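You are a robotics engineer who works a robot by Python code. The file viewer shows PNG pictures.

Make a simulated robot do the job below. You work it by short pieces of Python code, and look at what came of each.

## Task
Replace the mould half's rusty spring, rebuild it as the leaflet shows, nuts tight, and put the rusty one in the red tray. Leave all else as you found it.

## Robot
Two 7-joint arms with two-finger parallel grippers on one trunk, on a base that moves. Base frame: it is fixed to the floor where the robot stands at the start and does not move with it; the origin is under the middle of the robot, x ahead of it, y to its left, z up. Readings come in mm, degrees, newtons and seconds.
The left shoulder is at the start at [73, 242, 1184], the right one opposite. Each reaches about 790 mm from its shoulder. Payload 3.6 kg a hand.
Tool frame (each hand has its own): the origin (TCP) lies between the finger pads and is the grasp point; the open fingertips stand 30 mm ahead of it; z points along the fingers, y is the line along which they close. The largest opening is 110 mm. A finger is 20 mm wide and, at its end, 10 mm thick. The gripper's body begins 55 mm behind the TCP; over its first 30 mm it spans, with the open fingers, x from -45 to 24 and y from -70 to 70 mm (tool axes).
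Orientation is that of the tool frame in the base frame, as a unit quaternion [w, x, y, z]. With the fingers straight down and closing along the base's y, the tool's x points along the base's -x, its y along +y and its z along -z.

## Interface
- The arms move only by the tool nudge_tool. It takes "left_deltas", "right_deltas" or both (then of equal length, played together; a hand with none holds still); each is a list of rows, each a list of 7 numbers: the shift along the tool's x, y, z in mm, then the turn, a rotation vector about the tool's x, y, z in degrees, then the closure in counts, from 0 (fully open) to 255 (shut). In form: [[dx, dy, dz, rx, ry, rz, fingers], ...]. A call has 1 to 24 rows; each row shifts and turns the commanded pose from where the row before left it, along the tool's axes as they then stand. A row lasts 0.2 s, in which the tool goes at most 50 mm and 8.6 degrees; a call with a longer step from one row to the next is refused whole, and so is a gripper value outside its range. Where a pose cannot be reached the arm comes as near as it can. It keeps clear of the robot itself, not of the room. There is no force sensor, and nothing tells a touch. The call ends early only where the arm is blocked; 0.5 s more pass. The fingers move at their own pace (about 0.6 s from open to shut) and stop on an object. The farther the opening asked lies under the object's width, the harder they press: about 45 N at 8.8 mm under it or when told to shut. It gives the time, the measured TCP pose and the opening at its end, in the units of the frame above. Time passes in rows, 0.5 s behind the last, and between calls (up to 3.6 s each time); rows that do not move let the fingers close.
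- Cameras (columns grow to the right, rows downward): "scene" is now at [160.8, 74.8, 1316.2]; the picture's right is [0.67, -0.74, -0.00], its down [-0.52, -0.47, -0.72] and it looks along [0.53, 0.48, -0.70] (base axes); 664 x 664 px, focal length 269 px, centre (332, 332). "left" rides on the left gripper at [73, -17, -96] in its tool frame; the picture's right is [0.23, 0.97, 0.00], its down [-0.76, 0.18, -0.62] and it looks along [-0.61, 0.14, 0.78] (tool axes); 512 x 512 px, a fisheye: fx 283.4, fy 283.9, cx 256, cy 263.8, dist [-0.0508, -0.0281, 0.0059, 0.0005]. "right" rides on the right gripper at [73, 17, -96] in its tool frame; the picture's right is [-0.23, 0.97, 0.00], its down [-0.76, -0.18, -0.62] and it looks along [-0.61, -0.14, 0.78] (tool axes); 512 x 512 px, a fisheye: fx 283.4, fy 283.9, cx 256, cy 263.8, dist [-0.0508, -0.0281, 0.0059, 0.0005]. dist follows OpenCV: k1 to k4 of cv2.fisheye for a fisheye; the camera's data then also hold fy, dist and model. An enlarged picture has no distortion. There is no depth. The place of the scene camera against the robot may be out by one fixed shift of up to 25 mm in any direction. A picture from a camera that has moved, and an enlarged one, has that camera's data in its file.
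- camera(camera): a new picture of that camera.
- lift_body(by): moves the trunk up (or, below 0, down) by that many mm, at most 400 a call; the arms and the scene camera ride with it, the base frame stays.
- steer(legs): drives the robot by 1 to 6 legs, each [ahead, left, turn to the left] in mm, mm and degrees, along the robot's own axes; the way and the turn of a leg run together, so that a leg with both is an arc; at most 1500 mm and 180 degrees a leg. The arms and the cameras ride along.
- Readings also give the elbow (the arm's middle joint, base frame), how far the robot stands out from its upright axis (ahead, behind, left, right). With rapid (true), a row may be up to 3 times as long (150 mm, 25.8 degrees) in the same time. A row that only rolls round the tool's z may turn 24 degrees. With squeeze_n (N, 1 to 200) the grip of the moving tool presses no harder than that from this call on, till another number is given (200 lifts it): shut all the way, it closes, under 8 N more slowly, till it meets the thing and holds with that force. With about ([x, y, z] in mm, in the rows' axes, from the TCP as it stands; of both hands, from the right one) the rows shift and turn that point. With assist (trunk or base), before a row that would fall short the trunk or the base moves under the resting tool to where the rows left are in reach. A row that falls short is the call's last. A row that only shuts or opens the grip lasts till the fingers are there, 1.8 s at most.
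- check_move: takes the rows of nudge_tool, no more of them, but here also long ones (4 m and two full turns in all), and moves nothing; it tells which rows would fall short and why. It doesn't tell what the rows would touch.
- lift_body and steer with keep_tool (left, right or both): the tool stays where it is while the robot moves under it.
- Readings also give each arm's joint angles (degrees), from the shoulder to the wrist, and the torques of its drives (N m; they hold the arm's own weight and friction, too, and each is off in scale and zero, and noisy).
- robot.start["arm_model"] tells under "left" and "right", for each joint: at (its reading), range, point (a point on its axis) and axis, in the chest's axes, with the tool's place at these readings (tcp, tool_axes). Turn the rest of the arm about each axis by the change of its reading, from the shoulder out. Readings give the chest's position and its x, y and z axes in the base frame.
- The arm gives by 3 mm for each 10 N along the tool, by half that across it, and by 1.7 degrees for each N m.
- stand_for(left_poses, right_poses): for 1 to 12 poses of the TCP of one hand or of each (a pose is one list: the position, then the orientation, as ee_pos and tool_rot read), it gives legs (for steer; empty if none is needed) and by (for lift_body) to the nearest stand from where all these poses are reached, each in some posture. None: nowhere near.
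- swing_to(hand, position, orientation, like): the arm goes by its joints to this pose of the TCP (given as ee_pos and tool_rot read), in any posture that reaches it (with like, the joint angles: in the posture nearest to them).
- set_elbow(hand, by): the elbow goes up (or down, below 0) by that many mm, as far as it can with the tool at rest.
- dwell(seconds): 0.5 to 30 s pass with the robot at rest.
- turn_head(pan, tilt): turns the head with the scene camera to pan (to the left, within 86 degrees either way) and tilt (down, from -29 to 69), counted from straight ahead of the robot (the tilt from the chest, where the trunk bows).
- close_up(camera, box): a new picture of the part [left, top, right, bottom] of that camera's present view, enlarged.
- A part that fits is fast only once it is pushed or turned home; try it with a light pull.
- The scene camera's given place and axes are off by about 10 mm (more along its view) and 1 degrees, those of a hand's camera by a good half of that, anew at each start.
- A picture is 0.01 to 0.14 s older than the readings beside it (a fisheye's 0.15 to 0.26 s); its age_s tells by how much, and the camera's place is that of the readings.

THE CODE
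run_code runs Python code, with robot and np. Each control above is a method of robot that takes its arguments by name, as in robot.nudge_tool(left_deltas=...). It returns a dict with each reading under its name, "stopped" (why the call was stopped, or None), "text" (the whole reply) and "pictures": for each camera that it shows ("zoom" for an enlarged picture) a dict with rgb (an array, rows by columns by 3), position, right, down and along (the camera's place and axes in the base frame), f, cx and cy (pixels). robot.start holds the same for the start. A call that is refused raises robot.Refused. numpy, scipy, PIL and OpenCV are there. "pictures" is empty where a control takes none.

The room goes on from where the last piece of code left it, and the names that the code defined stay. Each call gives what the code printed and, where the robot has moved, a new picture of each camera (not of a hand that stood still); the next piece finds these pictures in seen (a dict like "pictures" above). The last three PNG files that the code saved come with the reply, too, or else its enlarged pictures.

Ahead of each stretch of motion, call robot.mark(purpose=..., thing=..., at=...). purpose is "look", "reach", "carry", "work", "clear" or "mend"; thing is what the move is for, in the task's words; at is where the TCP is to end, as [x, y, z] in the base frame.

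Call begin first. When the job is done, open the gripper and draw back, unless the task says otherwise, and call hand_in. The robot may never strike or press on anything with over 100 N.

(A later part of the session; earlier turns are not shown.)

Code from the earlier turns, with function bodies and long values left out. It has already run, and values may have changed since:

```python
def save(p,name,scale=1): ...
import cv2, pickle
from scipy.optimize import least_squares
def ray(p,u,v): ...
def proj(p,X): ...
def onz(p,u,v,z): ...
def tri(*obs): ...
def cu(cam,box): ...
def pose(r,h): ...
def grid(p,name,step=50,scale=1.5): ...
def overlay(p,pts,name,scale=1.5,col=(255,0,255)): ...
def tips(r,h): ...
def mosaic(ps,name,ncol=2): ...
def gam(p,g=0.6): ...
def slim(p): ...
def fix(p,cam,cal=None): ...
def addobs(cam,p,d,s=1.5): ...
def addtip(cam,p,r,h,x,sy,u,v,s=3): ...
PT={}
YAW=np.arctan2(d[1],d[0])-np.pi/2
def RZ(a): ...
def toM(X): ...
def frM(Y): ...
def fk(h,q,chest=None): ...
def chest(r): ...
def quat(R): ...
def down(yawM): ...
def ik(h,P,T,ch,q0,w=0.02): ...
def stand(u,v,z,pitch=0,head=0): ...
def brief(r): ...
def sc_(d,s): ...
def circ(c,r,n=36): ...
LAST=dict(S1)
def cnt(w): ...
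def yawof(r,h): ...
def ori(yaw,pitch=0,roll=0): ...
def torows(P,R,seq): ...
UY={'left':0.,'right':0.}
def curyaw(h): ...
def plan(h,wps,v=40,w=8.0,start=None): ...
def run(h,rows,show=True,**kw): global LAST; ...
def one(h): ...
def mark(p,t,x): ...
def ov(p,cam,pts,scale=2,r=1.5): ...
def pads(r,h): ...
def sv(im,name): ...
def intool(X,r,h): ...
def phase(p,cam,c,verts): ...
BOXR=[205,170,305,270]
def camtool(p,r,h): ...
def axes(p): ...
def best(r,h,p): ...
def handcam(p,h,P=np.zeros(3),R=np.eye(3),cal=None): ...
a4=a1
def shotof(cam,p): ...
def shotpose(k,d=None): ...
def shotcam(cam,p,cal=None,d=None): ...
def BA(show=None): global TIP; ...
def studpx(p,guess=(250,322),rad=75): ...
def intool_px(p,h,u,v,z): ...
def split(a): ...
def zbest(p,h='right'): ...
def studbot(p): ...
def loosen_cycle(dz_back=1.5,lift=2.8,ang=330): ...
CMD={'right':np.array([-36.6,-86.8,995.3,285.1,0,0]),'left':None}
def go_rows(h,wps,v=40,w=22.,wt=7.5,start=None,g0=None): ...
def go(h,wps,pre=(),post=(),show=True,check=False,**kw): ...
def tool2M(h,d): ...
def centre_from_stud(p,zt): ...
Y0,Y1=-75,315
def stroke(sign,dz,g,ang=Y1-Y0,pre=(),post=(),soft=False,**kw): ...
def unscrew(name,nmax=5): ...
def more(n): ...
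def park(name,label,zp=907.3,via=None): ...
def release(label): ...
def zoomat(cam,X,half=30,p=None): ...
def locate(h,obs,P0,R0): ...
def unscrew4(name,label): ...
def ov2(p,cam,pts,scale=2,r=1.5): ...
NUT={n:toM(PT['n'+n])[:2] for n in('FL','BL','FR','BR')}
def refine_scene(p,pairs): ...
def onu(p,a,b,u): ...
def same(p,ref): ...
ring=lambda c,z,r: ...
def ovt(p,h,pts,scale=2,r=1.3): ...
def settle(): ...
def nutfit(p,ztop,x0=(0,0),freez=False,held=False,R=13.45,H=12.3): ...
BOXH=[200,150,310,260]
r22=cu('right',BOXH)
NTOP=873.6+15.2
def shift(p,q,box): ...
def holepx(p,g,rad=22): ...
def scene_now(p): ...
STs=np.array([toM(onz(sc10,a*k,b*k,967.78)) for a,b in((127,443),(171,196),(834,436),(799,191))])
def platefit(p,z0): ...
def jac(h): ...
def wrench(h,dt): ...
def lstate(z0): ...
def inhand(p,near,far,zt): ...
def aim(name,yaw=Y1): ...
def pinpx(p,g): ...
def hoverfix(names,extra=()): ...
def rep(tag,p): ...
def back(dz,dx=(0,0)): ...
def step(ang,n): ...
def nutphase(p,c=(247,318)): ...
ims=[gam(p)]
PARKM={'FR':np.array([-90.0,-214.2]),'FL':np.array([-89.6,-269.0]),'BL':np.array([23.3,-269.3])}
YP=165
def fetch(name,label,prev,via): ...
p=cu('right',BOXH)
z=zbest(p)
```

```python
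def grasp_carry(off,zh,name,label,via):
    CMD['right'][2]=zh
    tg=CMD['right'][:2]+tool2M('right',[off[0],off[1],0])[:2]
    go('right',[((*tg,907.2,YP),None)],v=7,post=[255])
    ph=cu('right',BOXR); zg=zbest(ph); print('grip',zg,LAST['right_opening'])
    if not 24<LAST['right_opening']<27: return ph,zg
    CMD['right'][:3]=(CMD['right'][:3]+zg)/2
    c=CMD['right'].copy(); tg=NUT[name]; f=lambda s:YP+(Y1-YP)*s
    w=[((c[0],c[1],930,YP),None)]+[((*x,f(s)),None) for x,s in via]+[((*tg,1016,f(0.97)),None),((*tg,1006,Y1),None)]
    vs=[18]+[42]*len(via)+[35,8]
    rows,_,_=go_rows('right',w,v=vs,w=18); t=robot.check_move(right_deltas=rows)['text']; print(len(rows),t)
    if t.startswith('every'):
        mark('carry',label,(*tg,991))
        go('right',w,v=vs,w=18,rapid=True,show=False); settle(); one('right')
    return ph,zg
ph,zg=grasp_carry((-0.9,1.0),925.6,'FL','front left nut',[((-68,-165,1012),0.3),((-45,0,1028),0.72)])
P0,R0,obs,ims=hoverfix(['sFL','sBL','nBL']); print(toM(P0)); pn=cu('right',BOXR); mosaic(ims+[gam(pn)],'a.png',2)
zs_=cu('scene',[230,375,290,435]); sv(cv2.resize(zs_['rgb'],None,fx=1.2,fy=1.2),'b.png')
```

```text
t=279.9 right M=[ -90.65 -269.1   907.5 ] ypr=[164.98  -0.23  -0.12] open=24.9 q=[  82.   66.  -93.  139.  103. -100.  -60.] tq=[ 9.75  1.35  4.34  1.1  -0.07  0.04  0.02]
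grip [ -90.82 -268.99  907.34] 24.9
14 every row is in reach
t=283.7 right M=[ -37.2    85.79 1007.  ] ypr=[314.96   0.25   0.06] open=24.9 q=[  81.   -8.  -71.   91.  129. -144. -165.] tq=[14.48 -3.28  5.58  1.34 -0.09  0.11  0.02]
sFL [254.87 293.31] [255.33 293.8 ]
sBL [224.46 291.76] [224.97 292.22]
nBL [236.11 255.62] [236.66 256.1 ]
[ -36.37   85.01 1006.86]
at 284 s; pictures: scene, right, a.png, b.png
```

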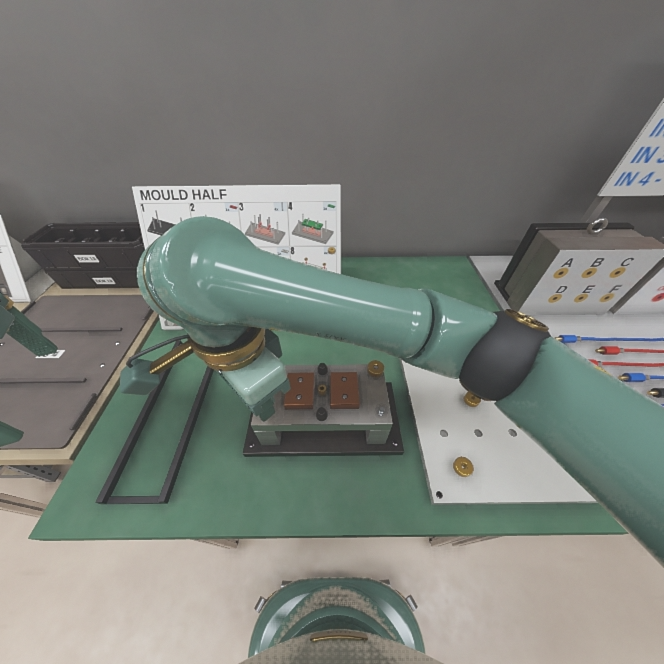

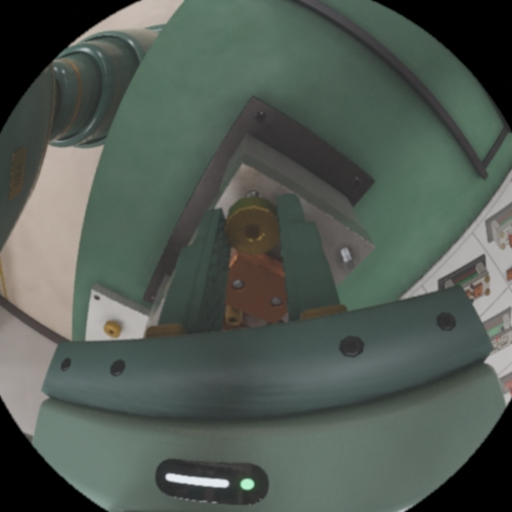

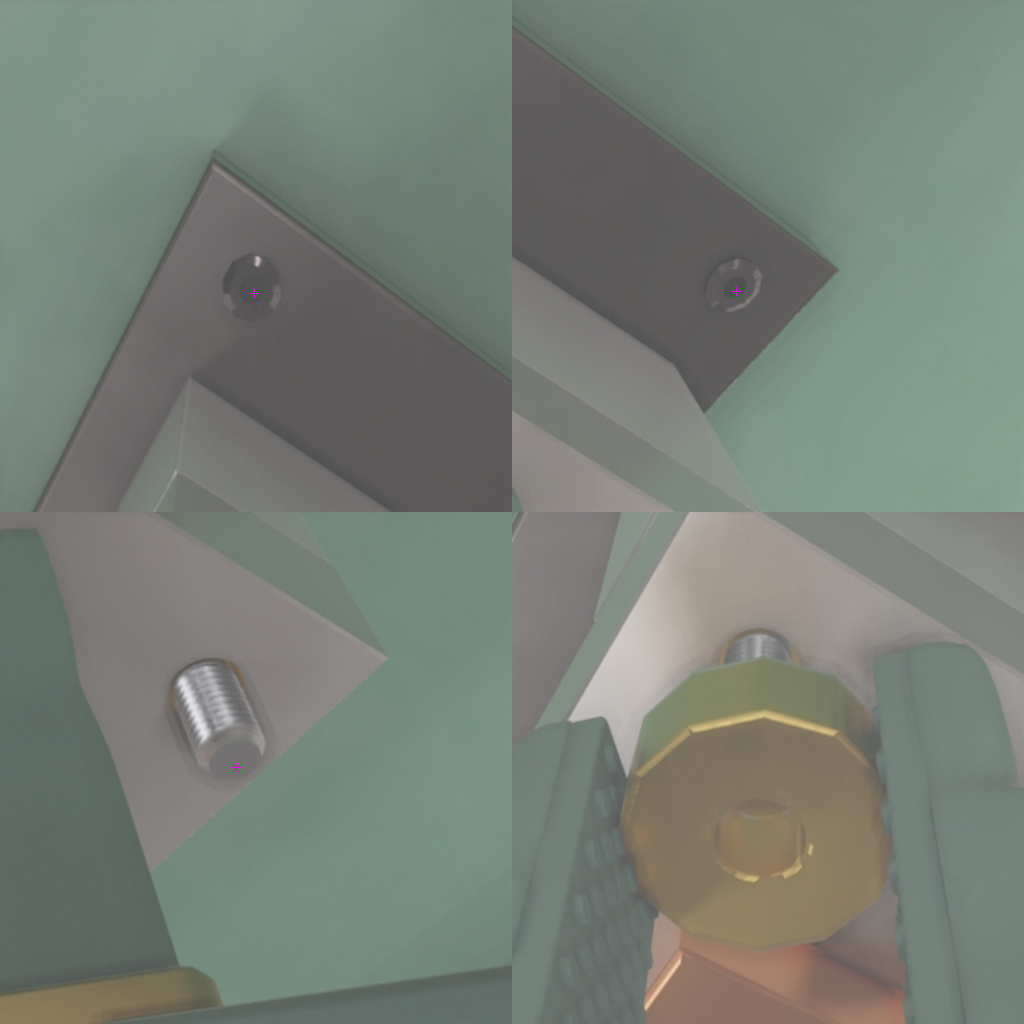

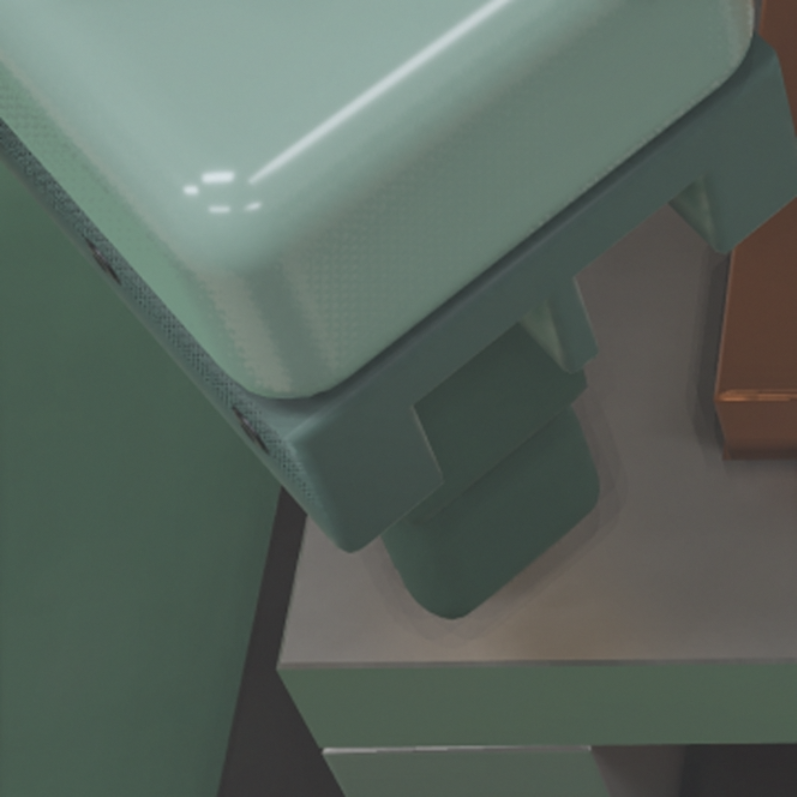

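```python
res=locate('right',[(obs[0][0],253,290,PT['sFL']),(obs[1][0],223,287,PT['sBL']),(obs[2][0],231,250,PT['nBL'])],P0,R0); print(res)
NO=inhand(pn,(252,203),(245,438),907.3-NTOP); print('nut in tool',NO,'aim',aim('FL'))
def footcheck(p,rim,zh):
    """near rim of the plate's 9 mm hole -> its centre in the tool"""
    zt=zh-952.7; X=intool_px(p,'right',*rim,zt); d=np.array([73+2,17+1.5])-X[:2]; return X[:2]-4.5*d/np.linalg.norm(d)
print('stud in tool by its foot',footcheck(pn,(249,117),res[0][2]),'by location',(RZ(-np.degrees(YAW))@ori(Y1)).T@np.append(NUT['FL']-res[0][:2],0))
```

```text
(array([ -35.81,   84.92, 1007.46]), array([ 0.56,  0.1 ,  0.59, -0.05, -0.01, -0.01]), array([-0.21, -0.29, -0.54,  0.74,  0.67, -0.18]))
nut in tool [-0.13 -0.19] aim [-36.47  84.83]
stud in tool by its foot [-0.05 -0.43] by location [ 0.27 -0.72  0.  ]
at 284 s; pictures: none, as the robot has not moved
```

```python
def start_nut(name,label,here):
    CMD['right'][:3]=here; t0=np.array(LAST['right_joint torques']); tg=aim(name)
    mark('work',label,(*tg,986))
    go('right',[((*tg,1000,Y1),None),((*tg,989.7,Y1),None)],v=[3.5,3.5],show=False)
    p1=cu('right',BOXR); z=zbest(p1); F=wrench('right',np.array(LAST['right_joint torques'])-t0); print('on',z,F)
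    if z[2]>993.5 or F[0][2]>14: return [gam(p1)],False
    stroke(-1,-1.2,255,soft=True,about=[float(NO[0]),float(NO[1]),0]); p2=cu('right',BOXR); rep('1',p2)
    return [gam(p1),gam(p2)],True
ims,ok=start_nut('FL','front left nut',[-36.0,84.9,1007.3]); mosaic(ims,'a.png')
```

```text
on [-36.2   85.07 991.56] (array([1.11, 2.85, 7.93]), array([-0.36,  0.22, -0.06]))
1 t 289.3 hand [-36.58  85.57 989.22] cmd [-36.47  84.83 988.5  -75.  ] yaw [-74.9    0.36   0.2 ] open 24.9 tq [12.13  3.53  1.41 -3.39 -0.19 -0.09  0.08] stop None
at 289 s; pictures: scene, right, a.png
```

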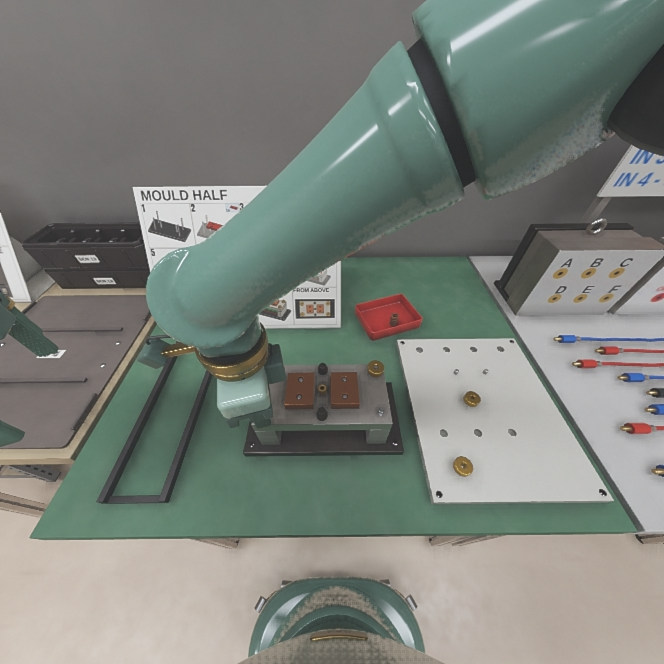

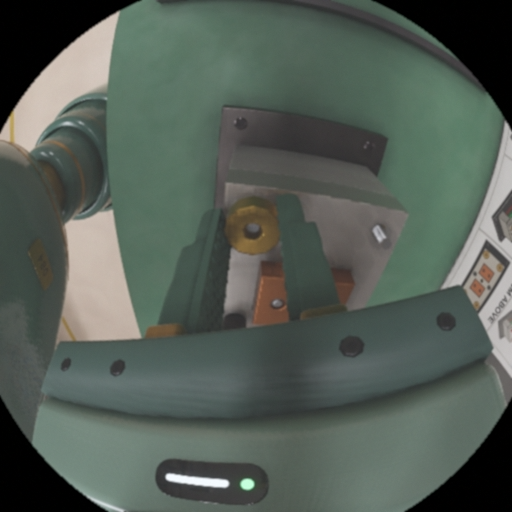

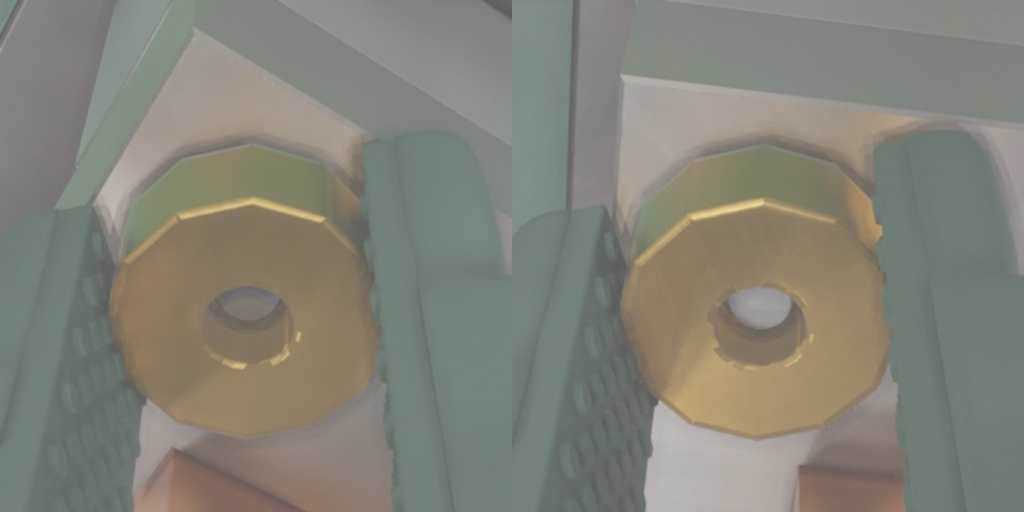

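```python
def finish_nut(name,up=2.1):
    ims=[]
    back(up,NO); CMD['right'][:2]=NUT[name]
    for k_ in(2,3):
        if k_==3: back(0.2)
        r=stroke(-1,-1.35,255); p=cu('right',BOXR); rep(str(k_),p); ims.append(gam(p))
        if r['stopped']: return ims
    back(0.2)
    A=[24]*10+[20,16,14,12,12,10,8]; ang=sum(A)
    r=run('right',[[0,0,1.0*a/ang,0,0,a,255] for a in A],show=False); CMD['right']=CMD['right']+[0,0,-1.0,-ang,0,0]; UY['right']=CMD['right'][3]
    p=cu('right',BOXR); rep('4',p); ph=nutphase(p); ims.append(gam(p)); print('   phase',ph)
    for i in range(4):
        tq,lag=step(8,1); p=cu('right',BOXR); ph2=nutphase(p); print('   phase',ph2); slip=(ph[0]-ph2[0])%30; ph=ph2
        if 4<slip<20: print('pads slip by',slip); break
    ims.append(gam(p)); return ims
ims=finish_nut('FL',up=1.7); mosaic(ims,'a.png')
```

```text
2 t 297.8 hand [-35.7   85.61 987.38] cmd [-36.51  84.6  988.85 -75.  ] yaw [-75.25   0.16   0.05] open 24.9 tq [13.05  4.71  3.43 -3.21  0.32 -0.15  0.08] stop None
3 t 306.6 hand [-36.84  84.71 985.94] cmd [-36.51  84.6  987.7  -75.  ] yaw [-75.41   0.1   -0.05] open 25.0 tq [11.89  3.61  3.25 -3.52  0.25  0.07  0.03] stop None
4 t 315.6 hand [-35.83  85.02 984.5 ] cmd [-36.51  84.6  986.9  -17.  ] yaw [-16.51   0.11   0.  ] open 25.0 tq [14.6   3.91  3.95 -3.91 -0.25  0.04  0.36] stop None
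   phase (np.float64(12.8), 0.03)
cmd yaw -25 lag 0.7 tq7 0.42 open 25.9 z 985.1 None
   phase (np.float64(7.4), 0.033)
pads slip by 5.4
at 316 s; pictures: scene, right, a.png
```

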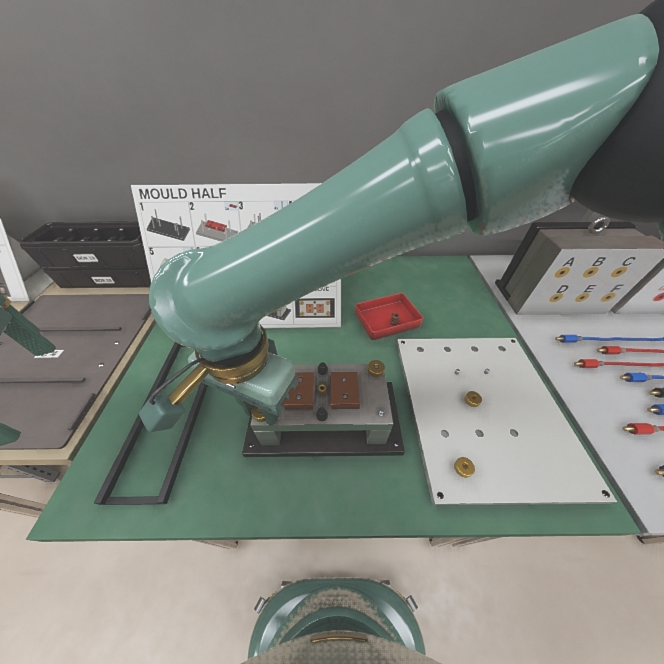

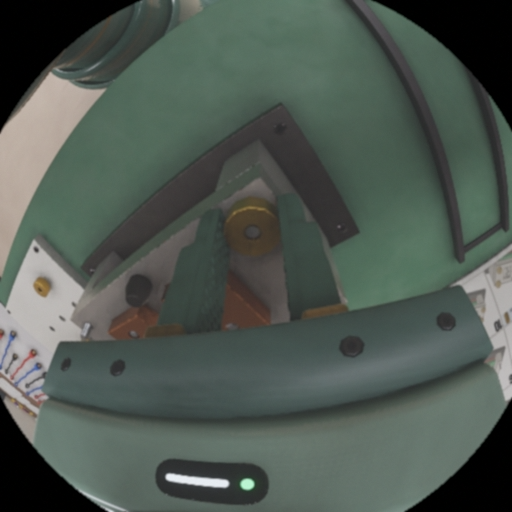

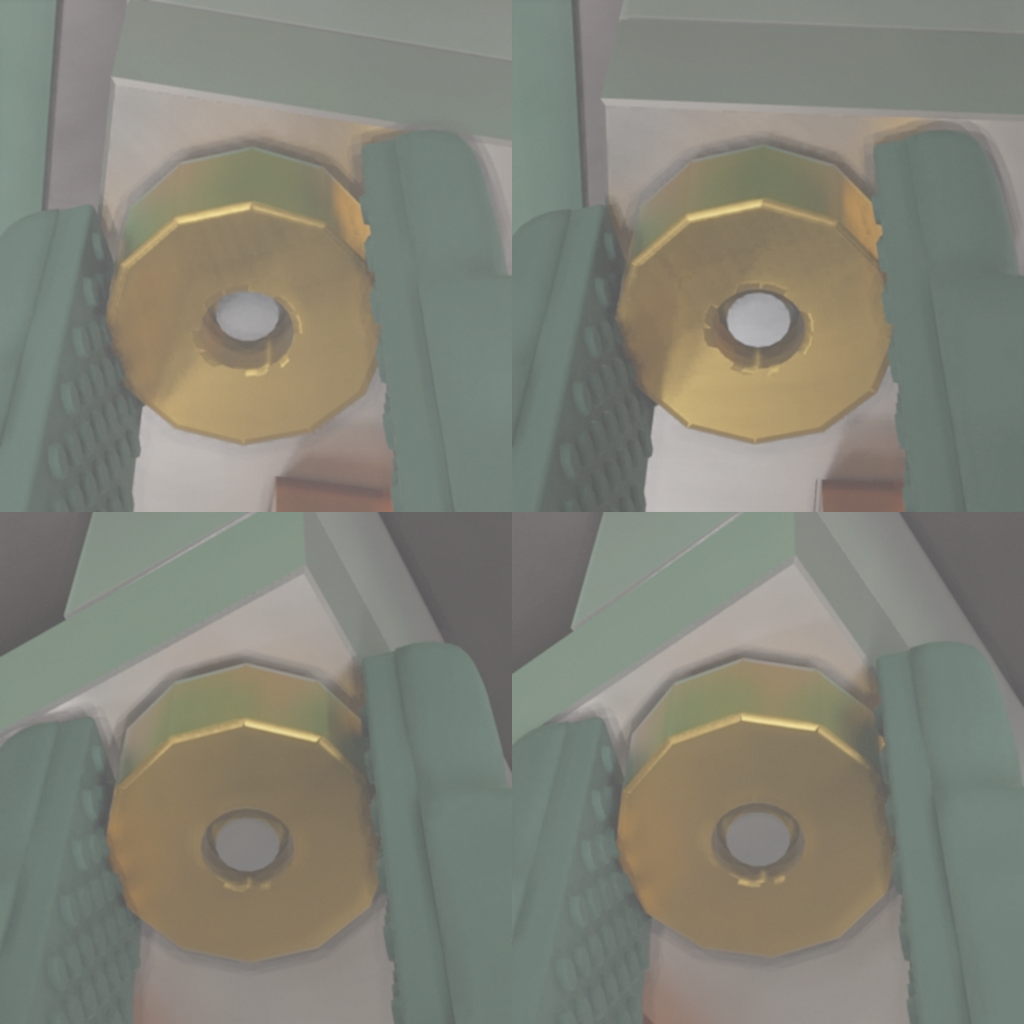

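```python
def fetch(name,label,prev,via):
    mark('clear',prev,(*CMD['right'][:2],1012))
    run('right',[[0]*6+[cnt(36)]],show=False)
    z=zbest(robot.camera(camera='right')['pictures']['right']); print('free',z,CMD['right']); CMD['right'][2]=0.75*z[2]+0.25*CMD['right'][2]
    c=CMD['right'].copy(); pu,pv=PARKM[name]
    y0=c[3]; f=lambda s:y0+(YP-y0)*s
    w=[((c[0],c[1],1010,y0),None)]+[((*x,f(s)),None) for x,s in via]+[((pu,pv,960,f(0.95)),None),((pu,pv,927,YP),None)]
    vs=[18]+[42]*len(via)+[40,16]
    rows,_,_=go_rows('right',w,v=vs,w=20); t=robot.check_move(right_deltas=rows)['text']; print(len(rows),t)
    if not t.startswith('every'): return None
    mark('reach',label,(pu,pv,907.3))
    go('right',w,v=vs,w=20,rapid=True,show=False); settle(); one('right')
    p=cu('right',BOXH); z=zbest(p); fit=nutfit(p,z[2]-NTOP); print(z,fit)
    return p,z,fit
res=fetch('BL','back left nut','front left nut',[((-20,0,1026),0.25),((8,-160,1015),0.65)])
```

```text
free [-37.25  84.8  985.89] [-36.51  84.6  986.88 -25.     0.     0.  ]
15 every row is in reach
t=321.5 right M=[  22.31 -269.41  924.3 ] ypr=[164.98  -0.11  -0.12] open=35.5 q=[  82.   56.  -82.  116.  113. -107.  -71.] tq=[13.21  1.14  5.69  0.14 -0.04  0.04  0.04]
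[  22.83 -269.76  924.1 ] (array([-0.41, -0.75, 15.46, 35.3 , -2.43]), np.float64(3.248412121824061))
at 321 s; pictures: scene, right, 391_zoom.png
```

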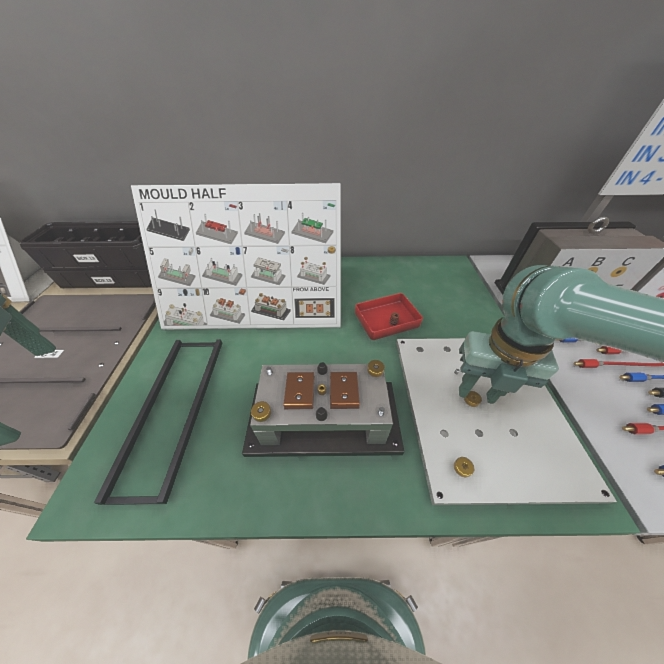

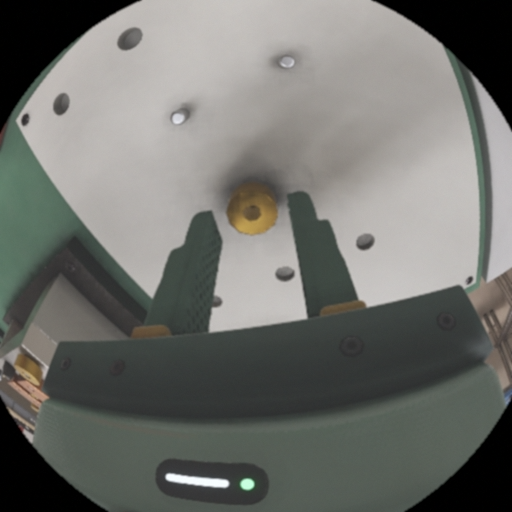

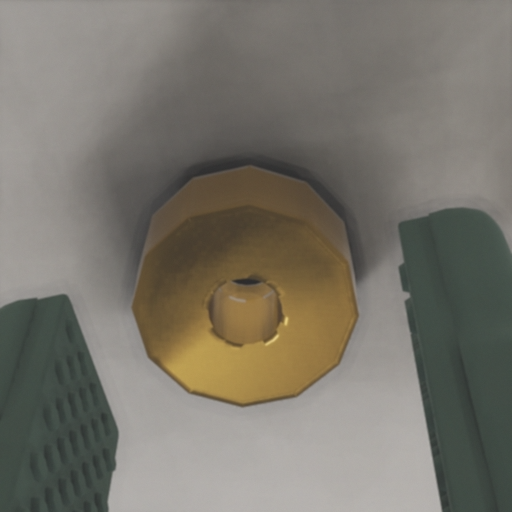

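```python
ph,zg=grasp_carry((-0.65,-0.75),924.5,'BL','back left nut',[((24,-165,1014),0.3),((30,0,1028),0.72)])
P0,R0,obs,ims=hoverfix(['sFL','sBL','nFL']); print(toM(P0)); pn=cu('right',BOXR); mosaic(ims+[gam(pn)],'a.png',2)
```

```text
t=323.4 right M=[  22.37 -268.59  907.7 ] ypr=[165.09  -0.11  -0.12] open=25.1 q=[  79.   55.  -82.  115.  110. -106.  -72.] tq=[12.76  0.79  5.88  0.36 -0.1   0.12 -0.01]
grip [  21.9  -267.84  907.19] 25.1
14 every row is in reach
t=327.2 right M=[  35.17   83.16 1006.1 ] ypr=[314.71  -0.05  -0.22] open=25.0 q=[  77.  -13.  -60.   75.  124. -155. -174.] tq=[16.   -3.82  4.42  2.41 -0.04  0.11  0.05]
sFL [301.29 327.36] [301.82 327.87]
sBL [236.88 292.2 ] [237.36 292.7 ]
nFL [312.31 307.42] [308.73 303.  ]
[  34.93   83.37 1006.75]
at 327 s; pictures: scene, right, a.png
```

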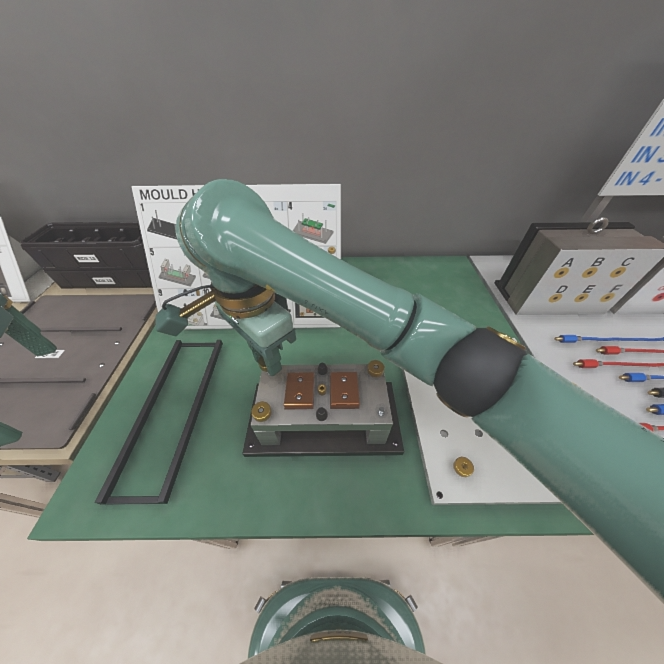

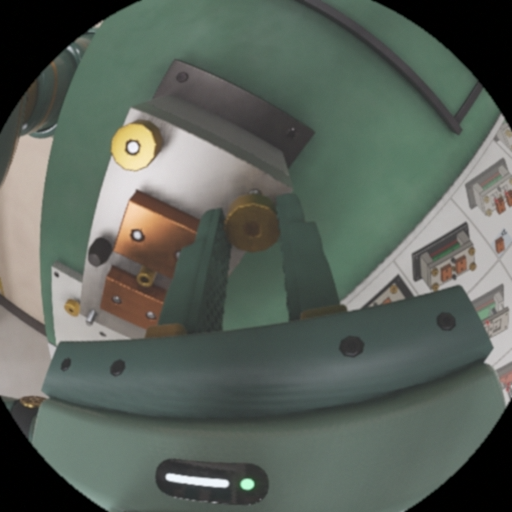

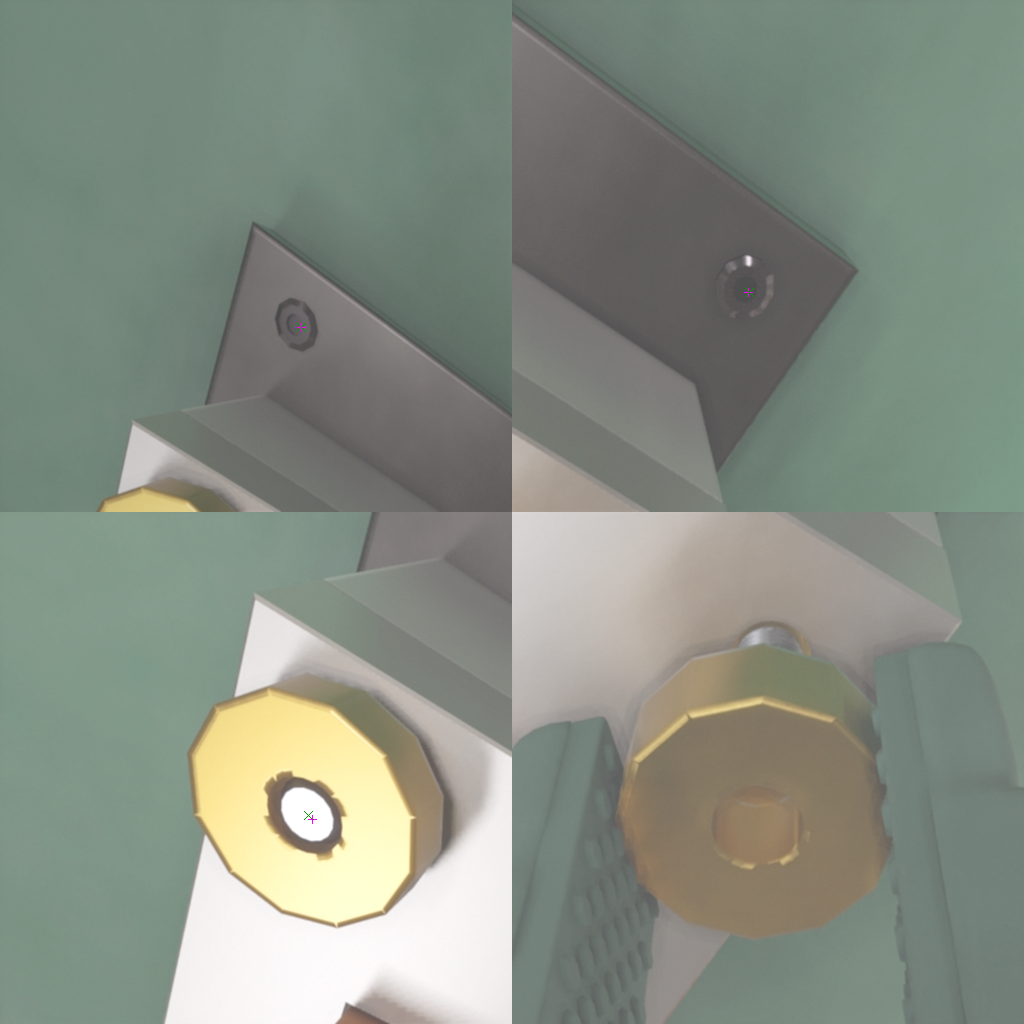

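```python
res=locate('right',[(obs[0][0],296,324,PT['sFL']),(obs[1][0],234,289,PT['sBL']),(obs[2][0],307,302,PT['nFL'])],P0,R0); print(res)
NO=inhand(pn,(251,190),(244,427),907.4-NTOP); print('nut in tool',NO,'aim',aim('BL'))
print('stud in tool by its foot',footcheck(pn,(261,111),res[0][2]),'by location',(RZ(-np.degrees(YAW))@ori(Y1)).T@np.append(NUT['BL']-res[0][:2],0))
```

```text
(array([  35.61,   83.07, 1006.68]), array([ 0.74, -0.07, -0.07,  0.08, -0.08, -0.02]), array([ 2.07,  0.06, -0.67, -0.75, -1.01,  0.47]))
nut in tool [1.12 0.01] aim [35.94 83.66]
stud in tool by its foot [0.65 1.23] by location [1.31 0.66 0.  ]
at 327 s; pictures: none, as the robot has not moved
```

```python
here=list(NUT['BL']-tool2M('right',[1.0,0.95,0])[:2])+[1006.6]; print(here)
ims,ok=start_nut('BL','back left nut',here); mosaic(ims,'a.png')
```

```text
[np.float64(35.19330419637127), np.float64(83.08187284298495), 1006.6]
on [ 35.38  84.37 992.09] (array([ 2.4 , -0.86,  6.7 ]), array([ 0.07,  0.4 , -0.  ]))
1 t 332.7 hand [ 35.68  84.58 990.61] cmd [ 35.94  83.66 988.5  -75.  ] yaw [-75.15   0.05   0.1 ] open 25.0 tq [13.43  1.53  2.95 -3.13  0.13  0.36  0.04] stop None
at 333 s; pictures: scene, right, a.png
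```

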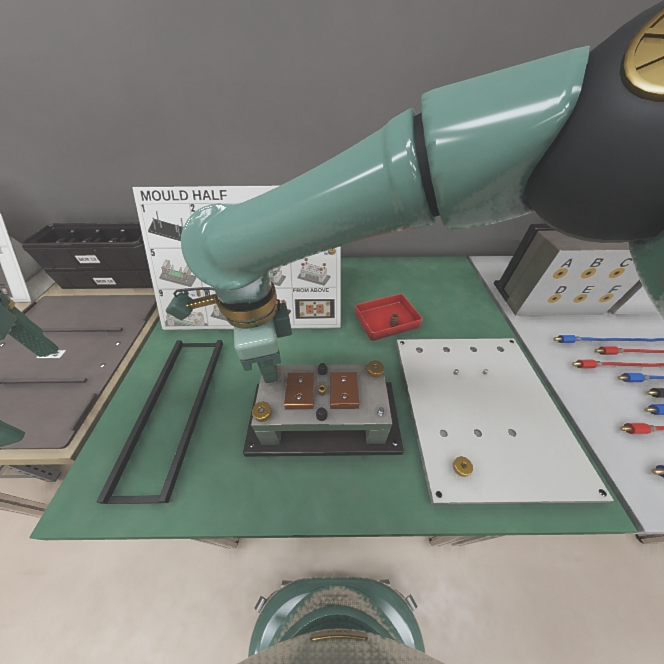

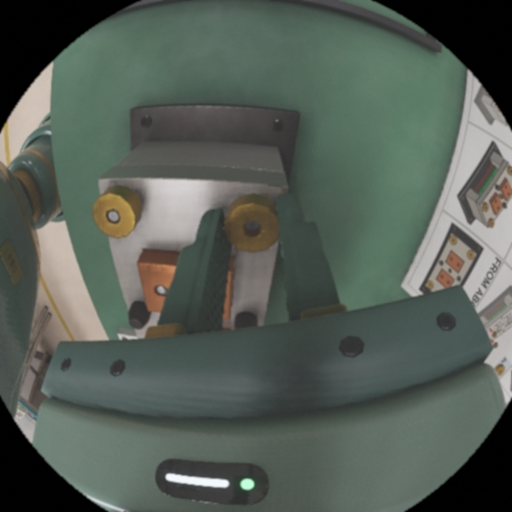

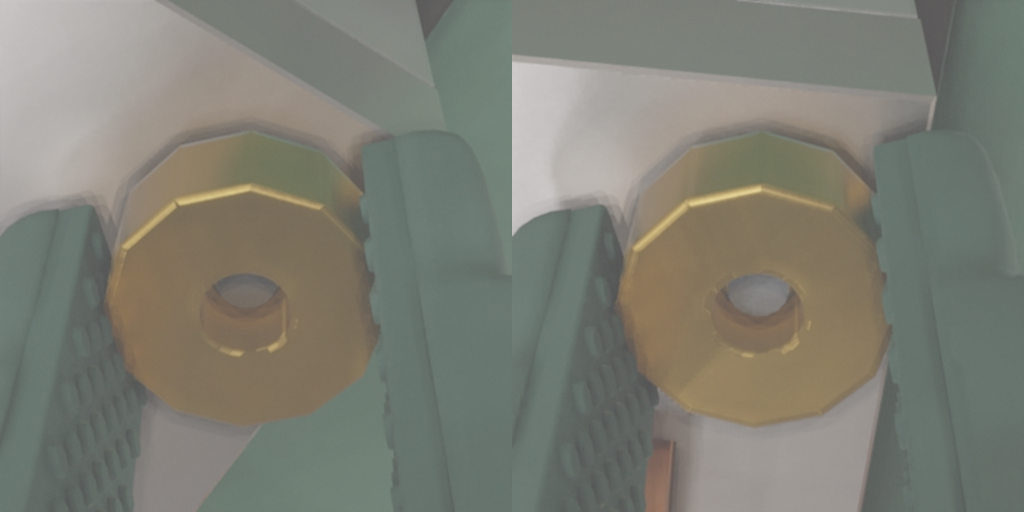

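```python
ims=finish_nut('BL',up=2.3); mosaic(ims,'a.png')
```

```text
2 t 341.2 hand [ 35.15  84.74 988.39] cmd [ 35.16  84.46 989.45 -75.  ] yaw [-75.15  -0.1    0.05] open 25.0 tq [15.22  3.13  3.68 -4.29 -0.23  0.35  0.04] stop None
3 t 350.0 hand [ 35.37  85.18 986.27] cmd [ 35.16  84.46 988.3  -75.  ] yaw [-75.25   0.46  -0.12] open 25.0 tq [15.27  2.6   3.44 -4.49 -0.14  0.07  0.03] stop None
4 t 358.5 hand [ 35.59  85.13 985.71] cmd [ 35.16  84.46 987.5  -17.  ] yaw [-16.63   0.12  -0.11] open 25.5 tq [16.49  1.44  5.03 -3.54  0.08  0.47  0.27] stop None
   phase (np.float64(20.7), 0.018)
cmd yaw -25 lag 0.8 tq7 0.45 open 25.4 z 985.2 None
   phase (np.float64(12.7), 0.028)
pads slip by 8.0
at 359 s; pictures: scene, right, a.png
```

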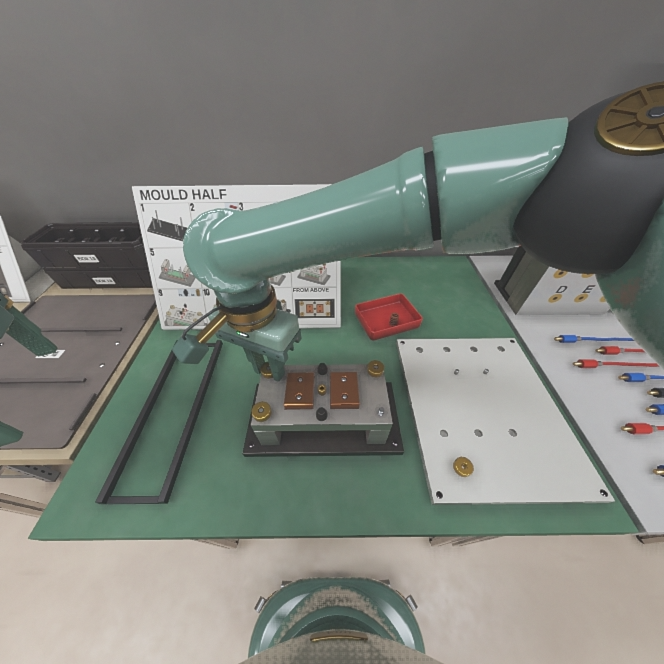

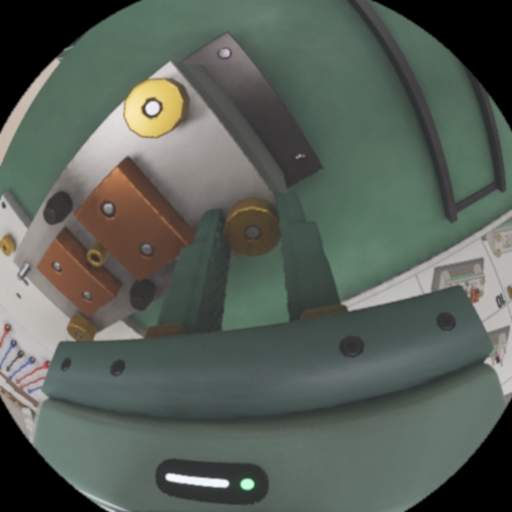

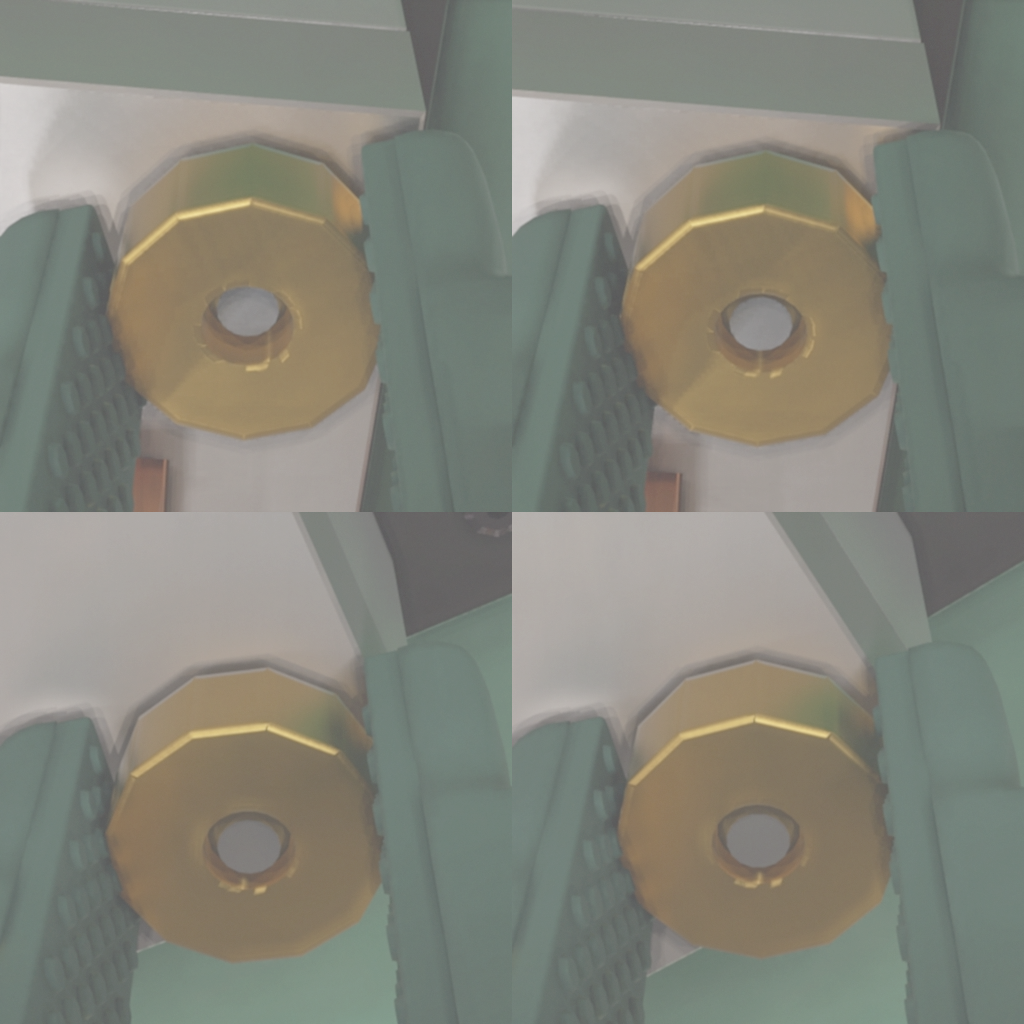

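```python
res=fetch('FR','front right nut','back left nut',[((5,0,1026),0.25),((-62,-155,1013),0.7)])
```

```text
free [ 35.34  86.69 985.64] [ 35.16  84.46 987.48 -25.     0.     0.  ]
15 every row is in reach
t=363.6 right M=[ -89.74 -213.03  926.1 ] ypr=[165.09  -0.22  -0.24] open=35.6 q=[  78.   54.  -85.  139.  110. -111.  -45.] tq=[10.93  0.24  4.51  0.85 -0.1   0.04  0.04]
[ -89.56 -212.76  925.73] (array([-1.1 ,  1.13, 14.68, 36.92, -2.05]), np.float64(2.8686097543183737))
at 364 s; pictures: scene, right, 426_zoom.png
```

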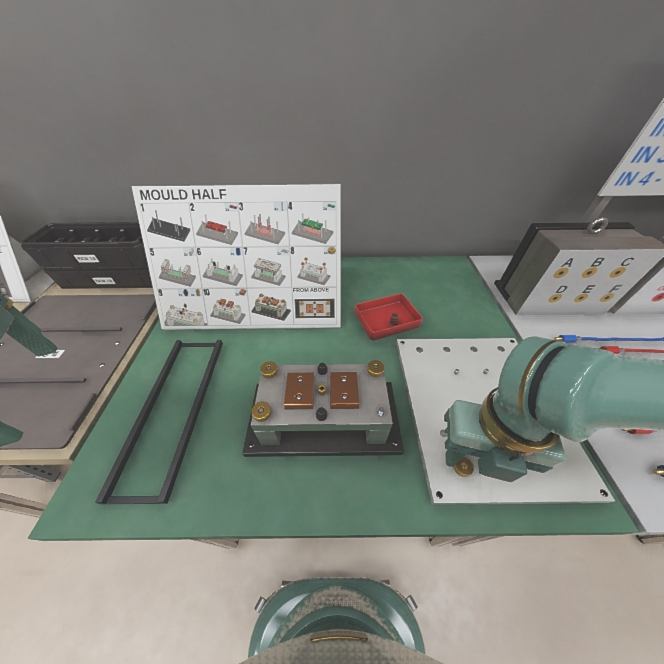

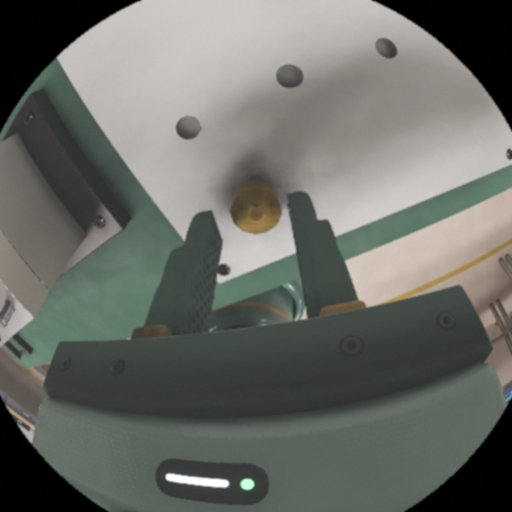

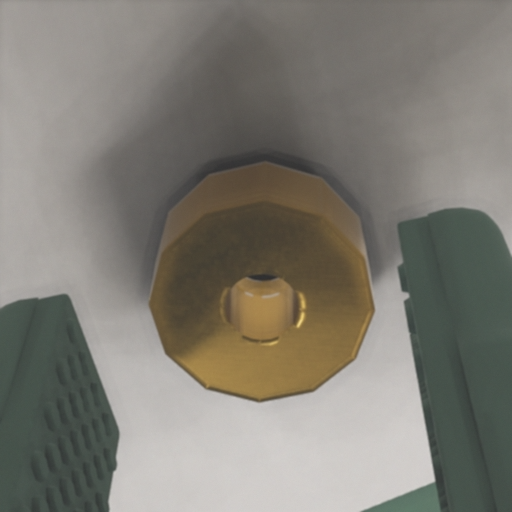

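```python
ph,zg=grasp_carry((-1.1,1.1),925.8,'FR','front right nut',[((-68,-155,1008),0.55)])
P0,R0,obs,ims=hoverfix(['pRf','pRb','sFR']); print(toM(P0)); pn=cu('right',BOXR); mosaic(ims+[gam(pn)],'a.png',2)
zs_=cu('scene',[352,378,412,438]); sv(cv2.resize(zs_['rgb'],None,fx=1.2,fy=1.2),'b.png')
```

```text
t=365.3 right M=[ -90.98 -215.15  908.  ] ypr=[165.09  -0.34  -0.13] open=25.0 q=[  75.   54.  -86.  138.  106. -110.  -46.] tq=[10.39  1.48  4.27  1.29 -0.13  0.05  0.03]
grip [ -91.88 -214.36  907.77] 25.0
12 every row is in reach
t=368.6 right M=[ -36.93  -87.54 1006.4 ] ypr=[314.96   0.22  -0.05] open=25.0 q=[  78.   22.  -67.  120.  139. -146. -164.] tq=[14.63 -0.86  5.49  0.46 -0.04  0.09  0.02]
pRf [222.62 300.48] [218.28 297.89]
pRb [212.78 293.29] [210.81 292.9 ]
sFR [271.7  282.81] [272.18 283.27]
[ -36.56  -87.49 1005.82]
at 369 s; pictures: scene, right, a.png, b.png
```

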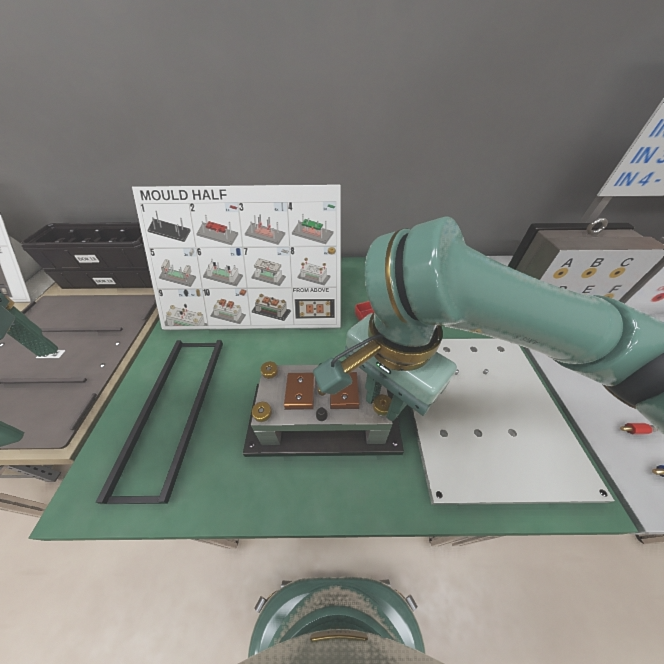

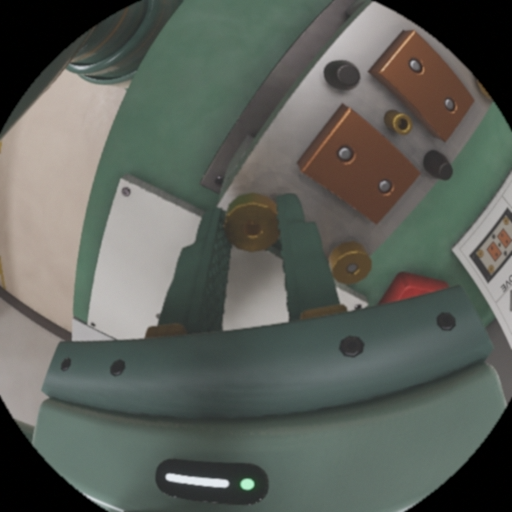

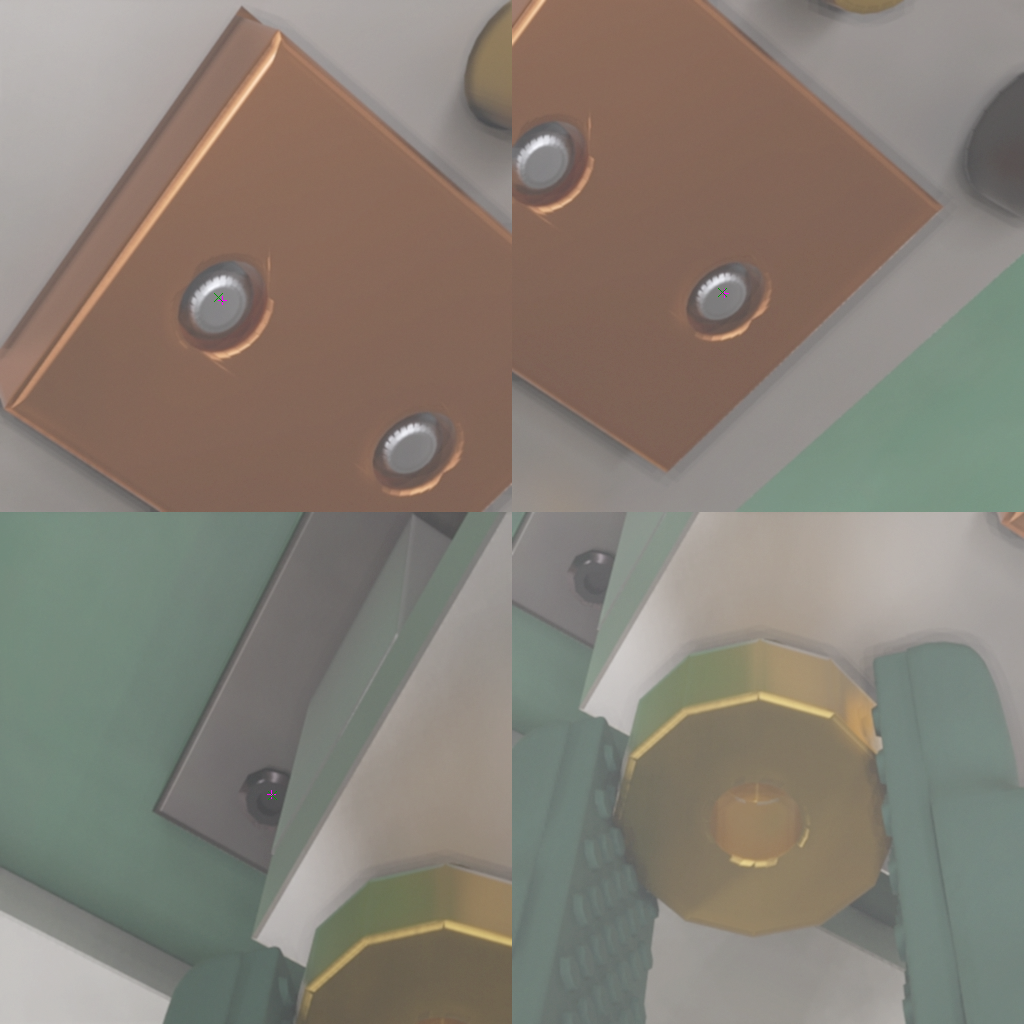

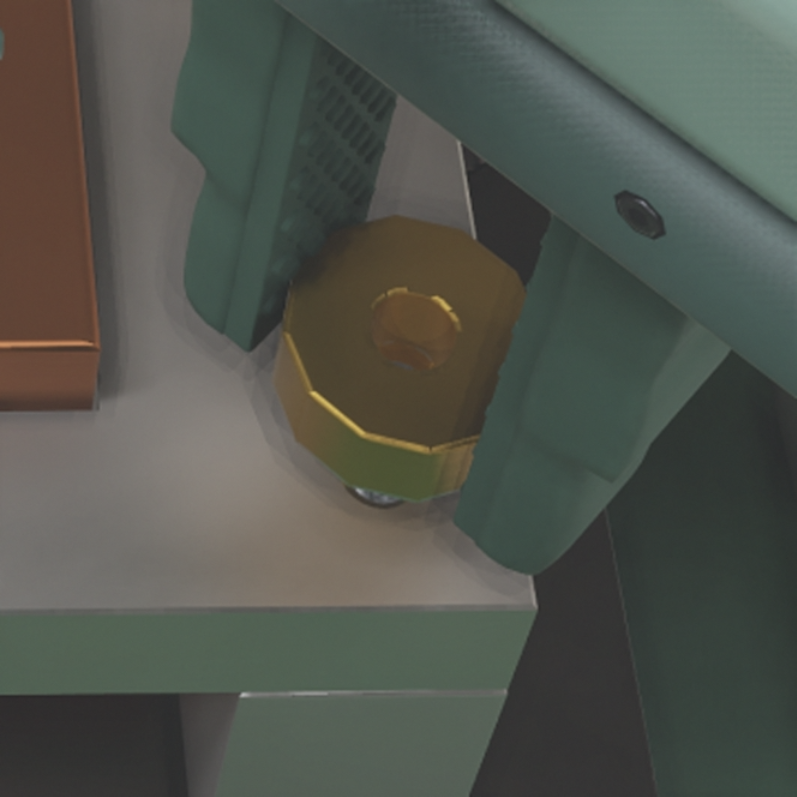

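```python
res=locate('right',[(obs[0][0],219,304,PT['pRf']),(obs[1][0],211,298,PT['pRb']),(obs[2][0],272,286,PT['sFR']),(obs[2][0],254,427,PT['plFR'])],P0,R0); print(res)
NO=inhand(pn,(247,184),(243,425),907.8-NTOP); print('nut in tool',NO,'aim',aim('FR'))
sfull=cu('scene',[240,335,410,505]); q=scene_now(sfull)
nt=toM(onz(same(zs_,q),416/1.2,331/1.2,res[0][2]-19.0)); 
e1=aim('FR')-res[0][:2]; e2=STs[2][:2]-nt[:2]; print('needed shift: hand camera',e1,'head camera',e2)
if np.linalg.norm(e1-e2)<1.3:
    e=(e1+e2)/2; ims,ok=start_nut('FR','front right nut',list(aim('FR')-e)+[res[0][2]-0.4]); mosaic(ims,'a.png')
```

```text
(array([ -36.48,  -86.99, 1005.48]), array([-0.08,  0.51, -0.35, -0.04,  0.05, -0.04]), array([ 0.61,  0.81, -0.29, -0.6 , -0.96,  0.17,  0.28, -0.53]))
nut in tool [ 1.33 -0.18] aim [-35.63 -87.73]
6 cam [-0.84 -0.57  1.18 -0.03  0.01 -0.03] res 0.3825896439141161
needed shift: hand camera [ 0.84 -0.74] head camera [ 0.19 -0.42]
on [-35.63 -88.24 992.29] (array([ 1.81, -5.98,  4.95]), array([0.41, 0.06, 0.01]))
1 t 374.0 hand [-36.15 -88.32 990.32] cmd [-35.63 -87.73 988.5  -75.  ] yaw [-74.9    0.21   0.15] open 25.0 tq [11.15 -0.58  2.54 -2.2   0.07  0.29  0.05] stop None
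at 374 s; pictures: scene, right, a.png
```

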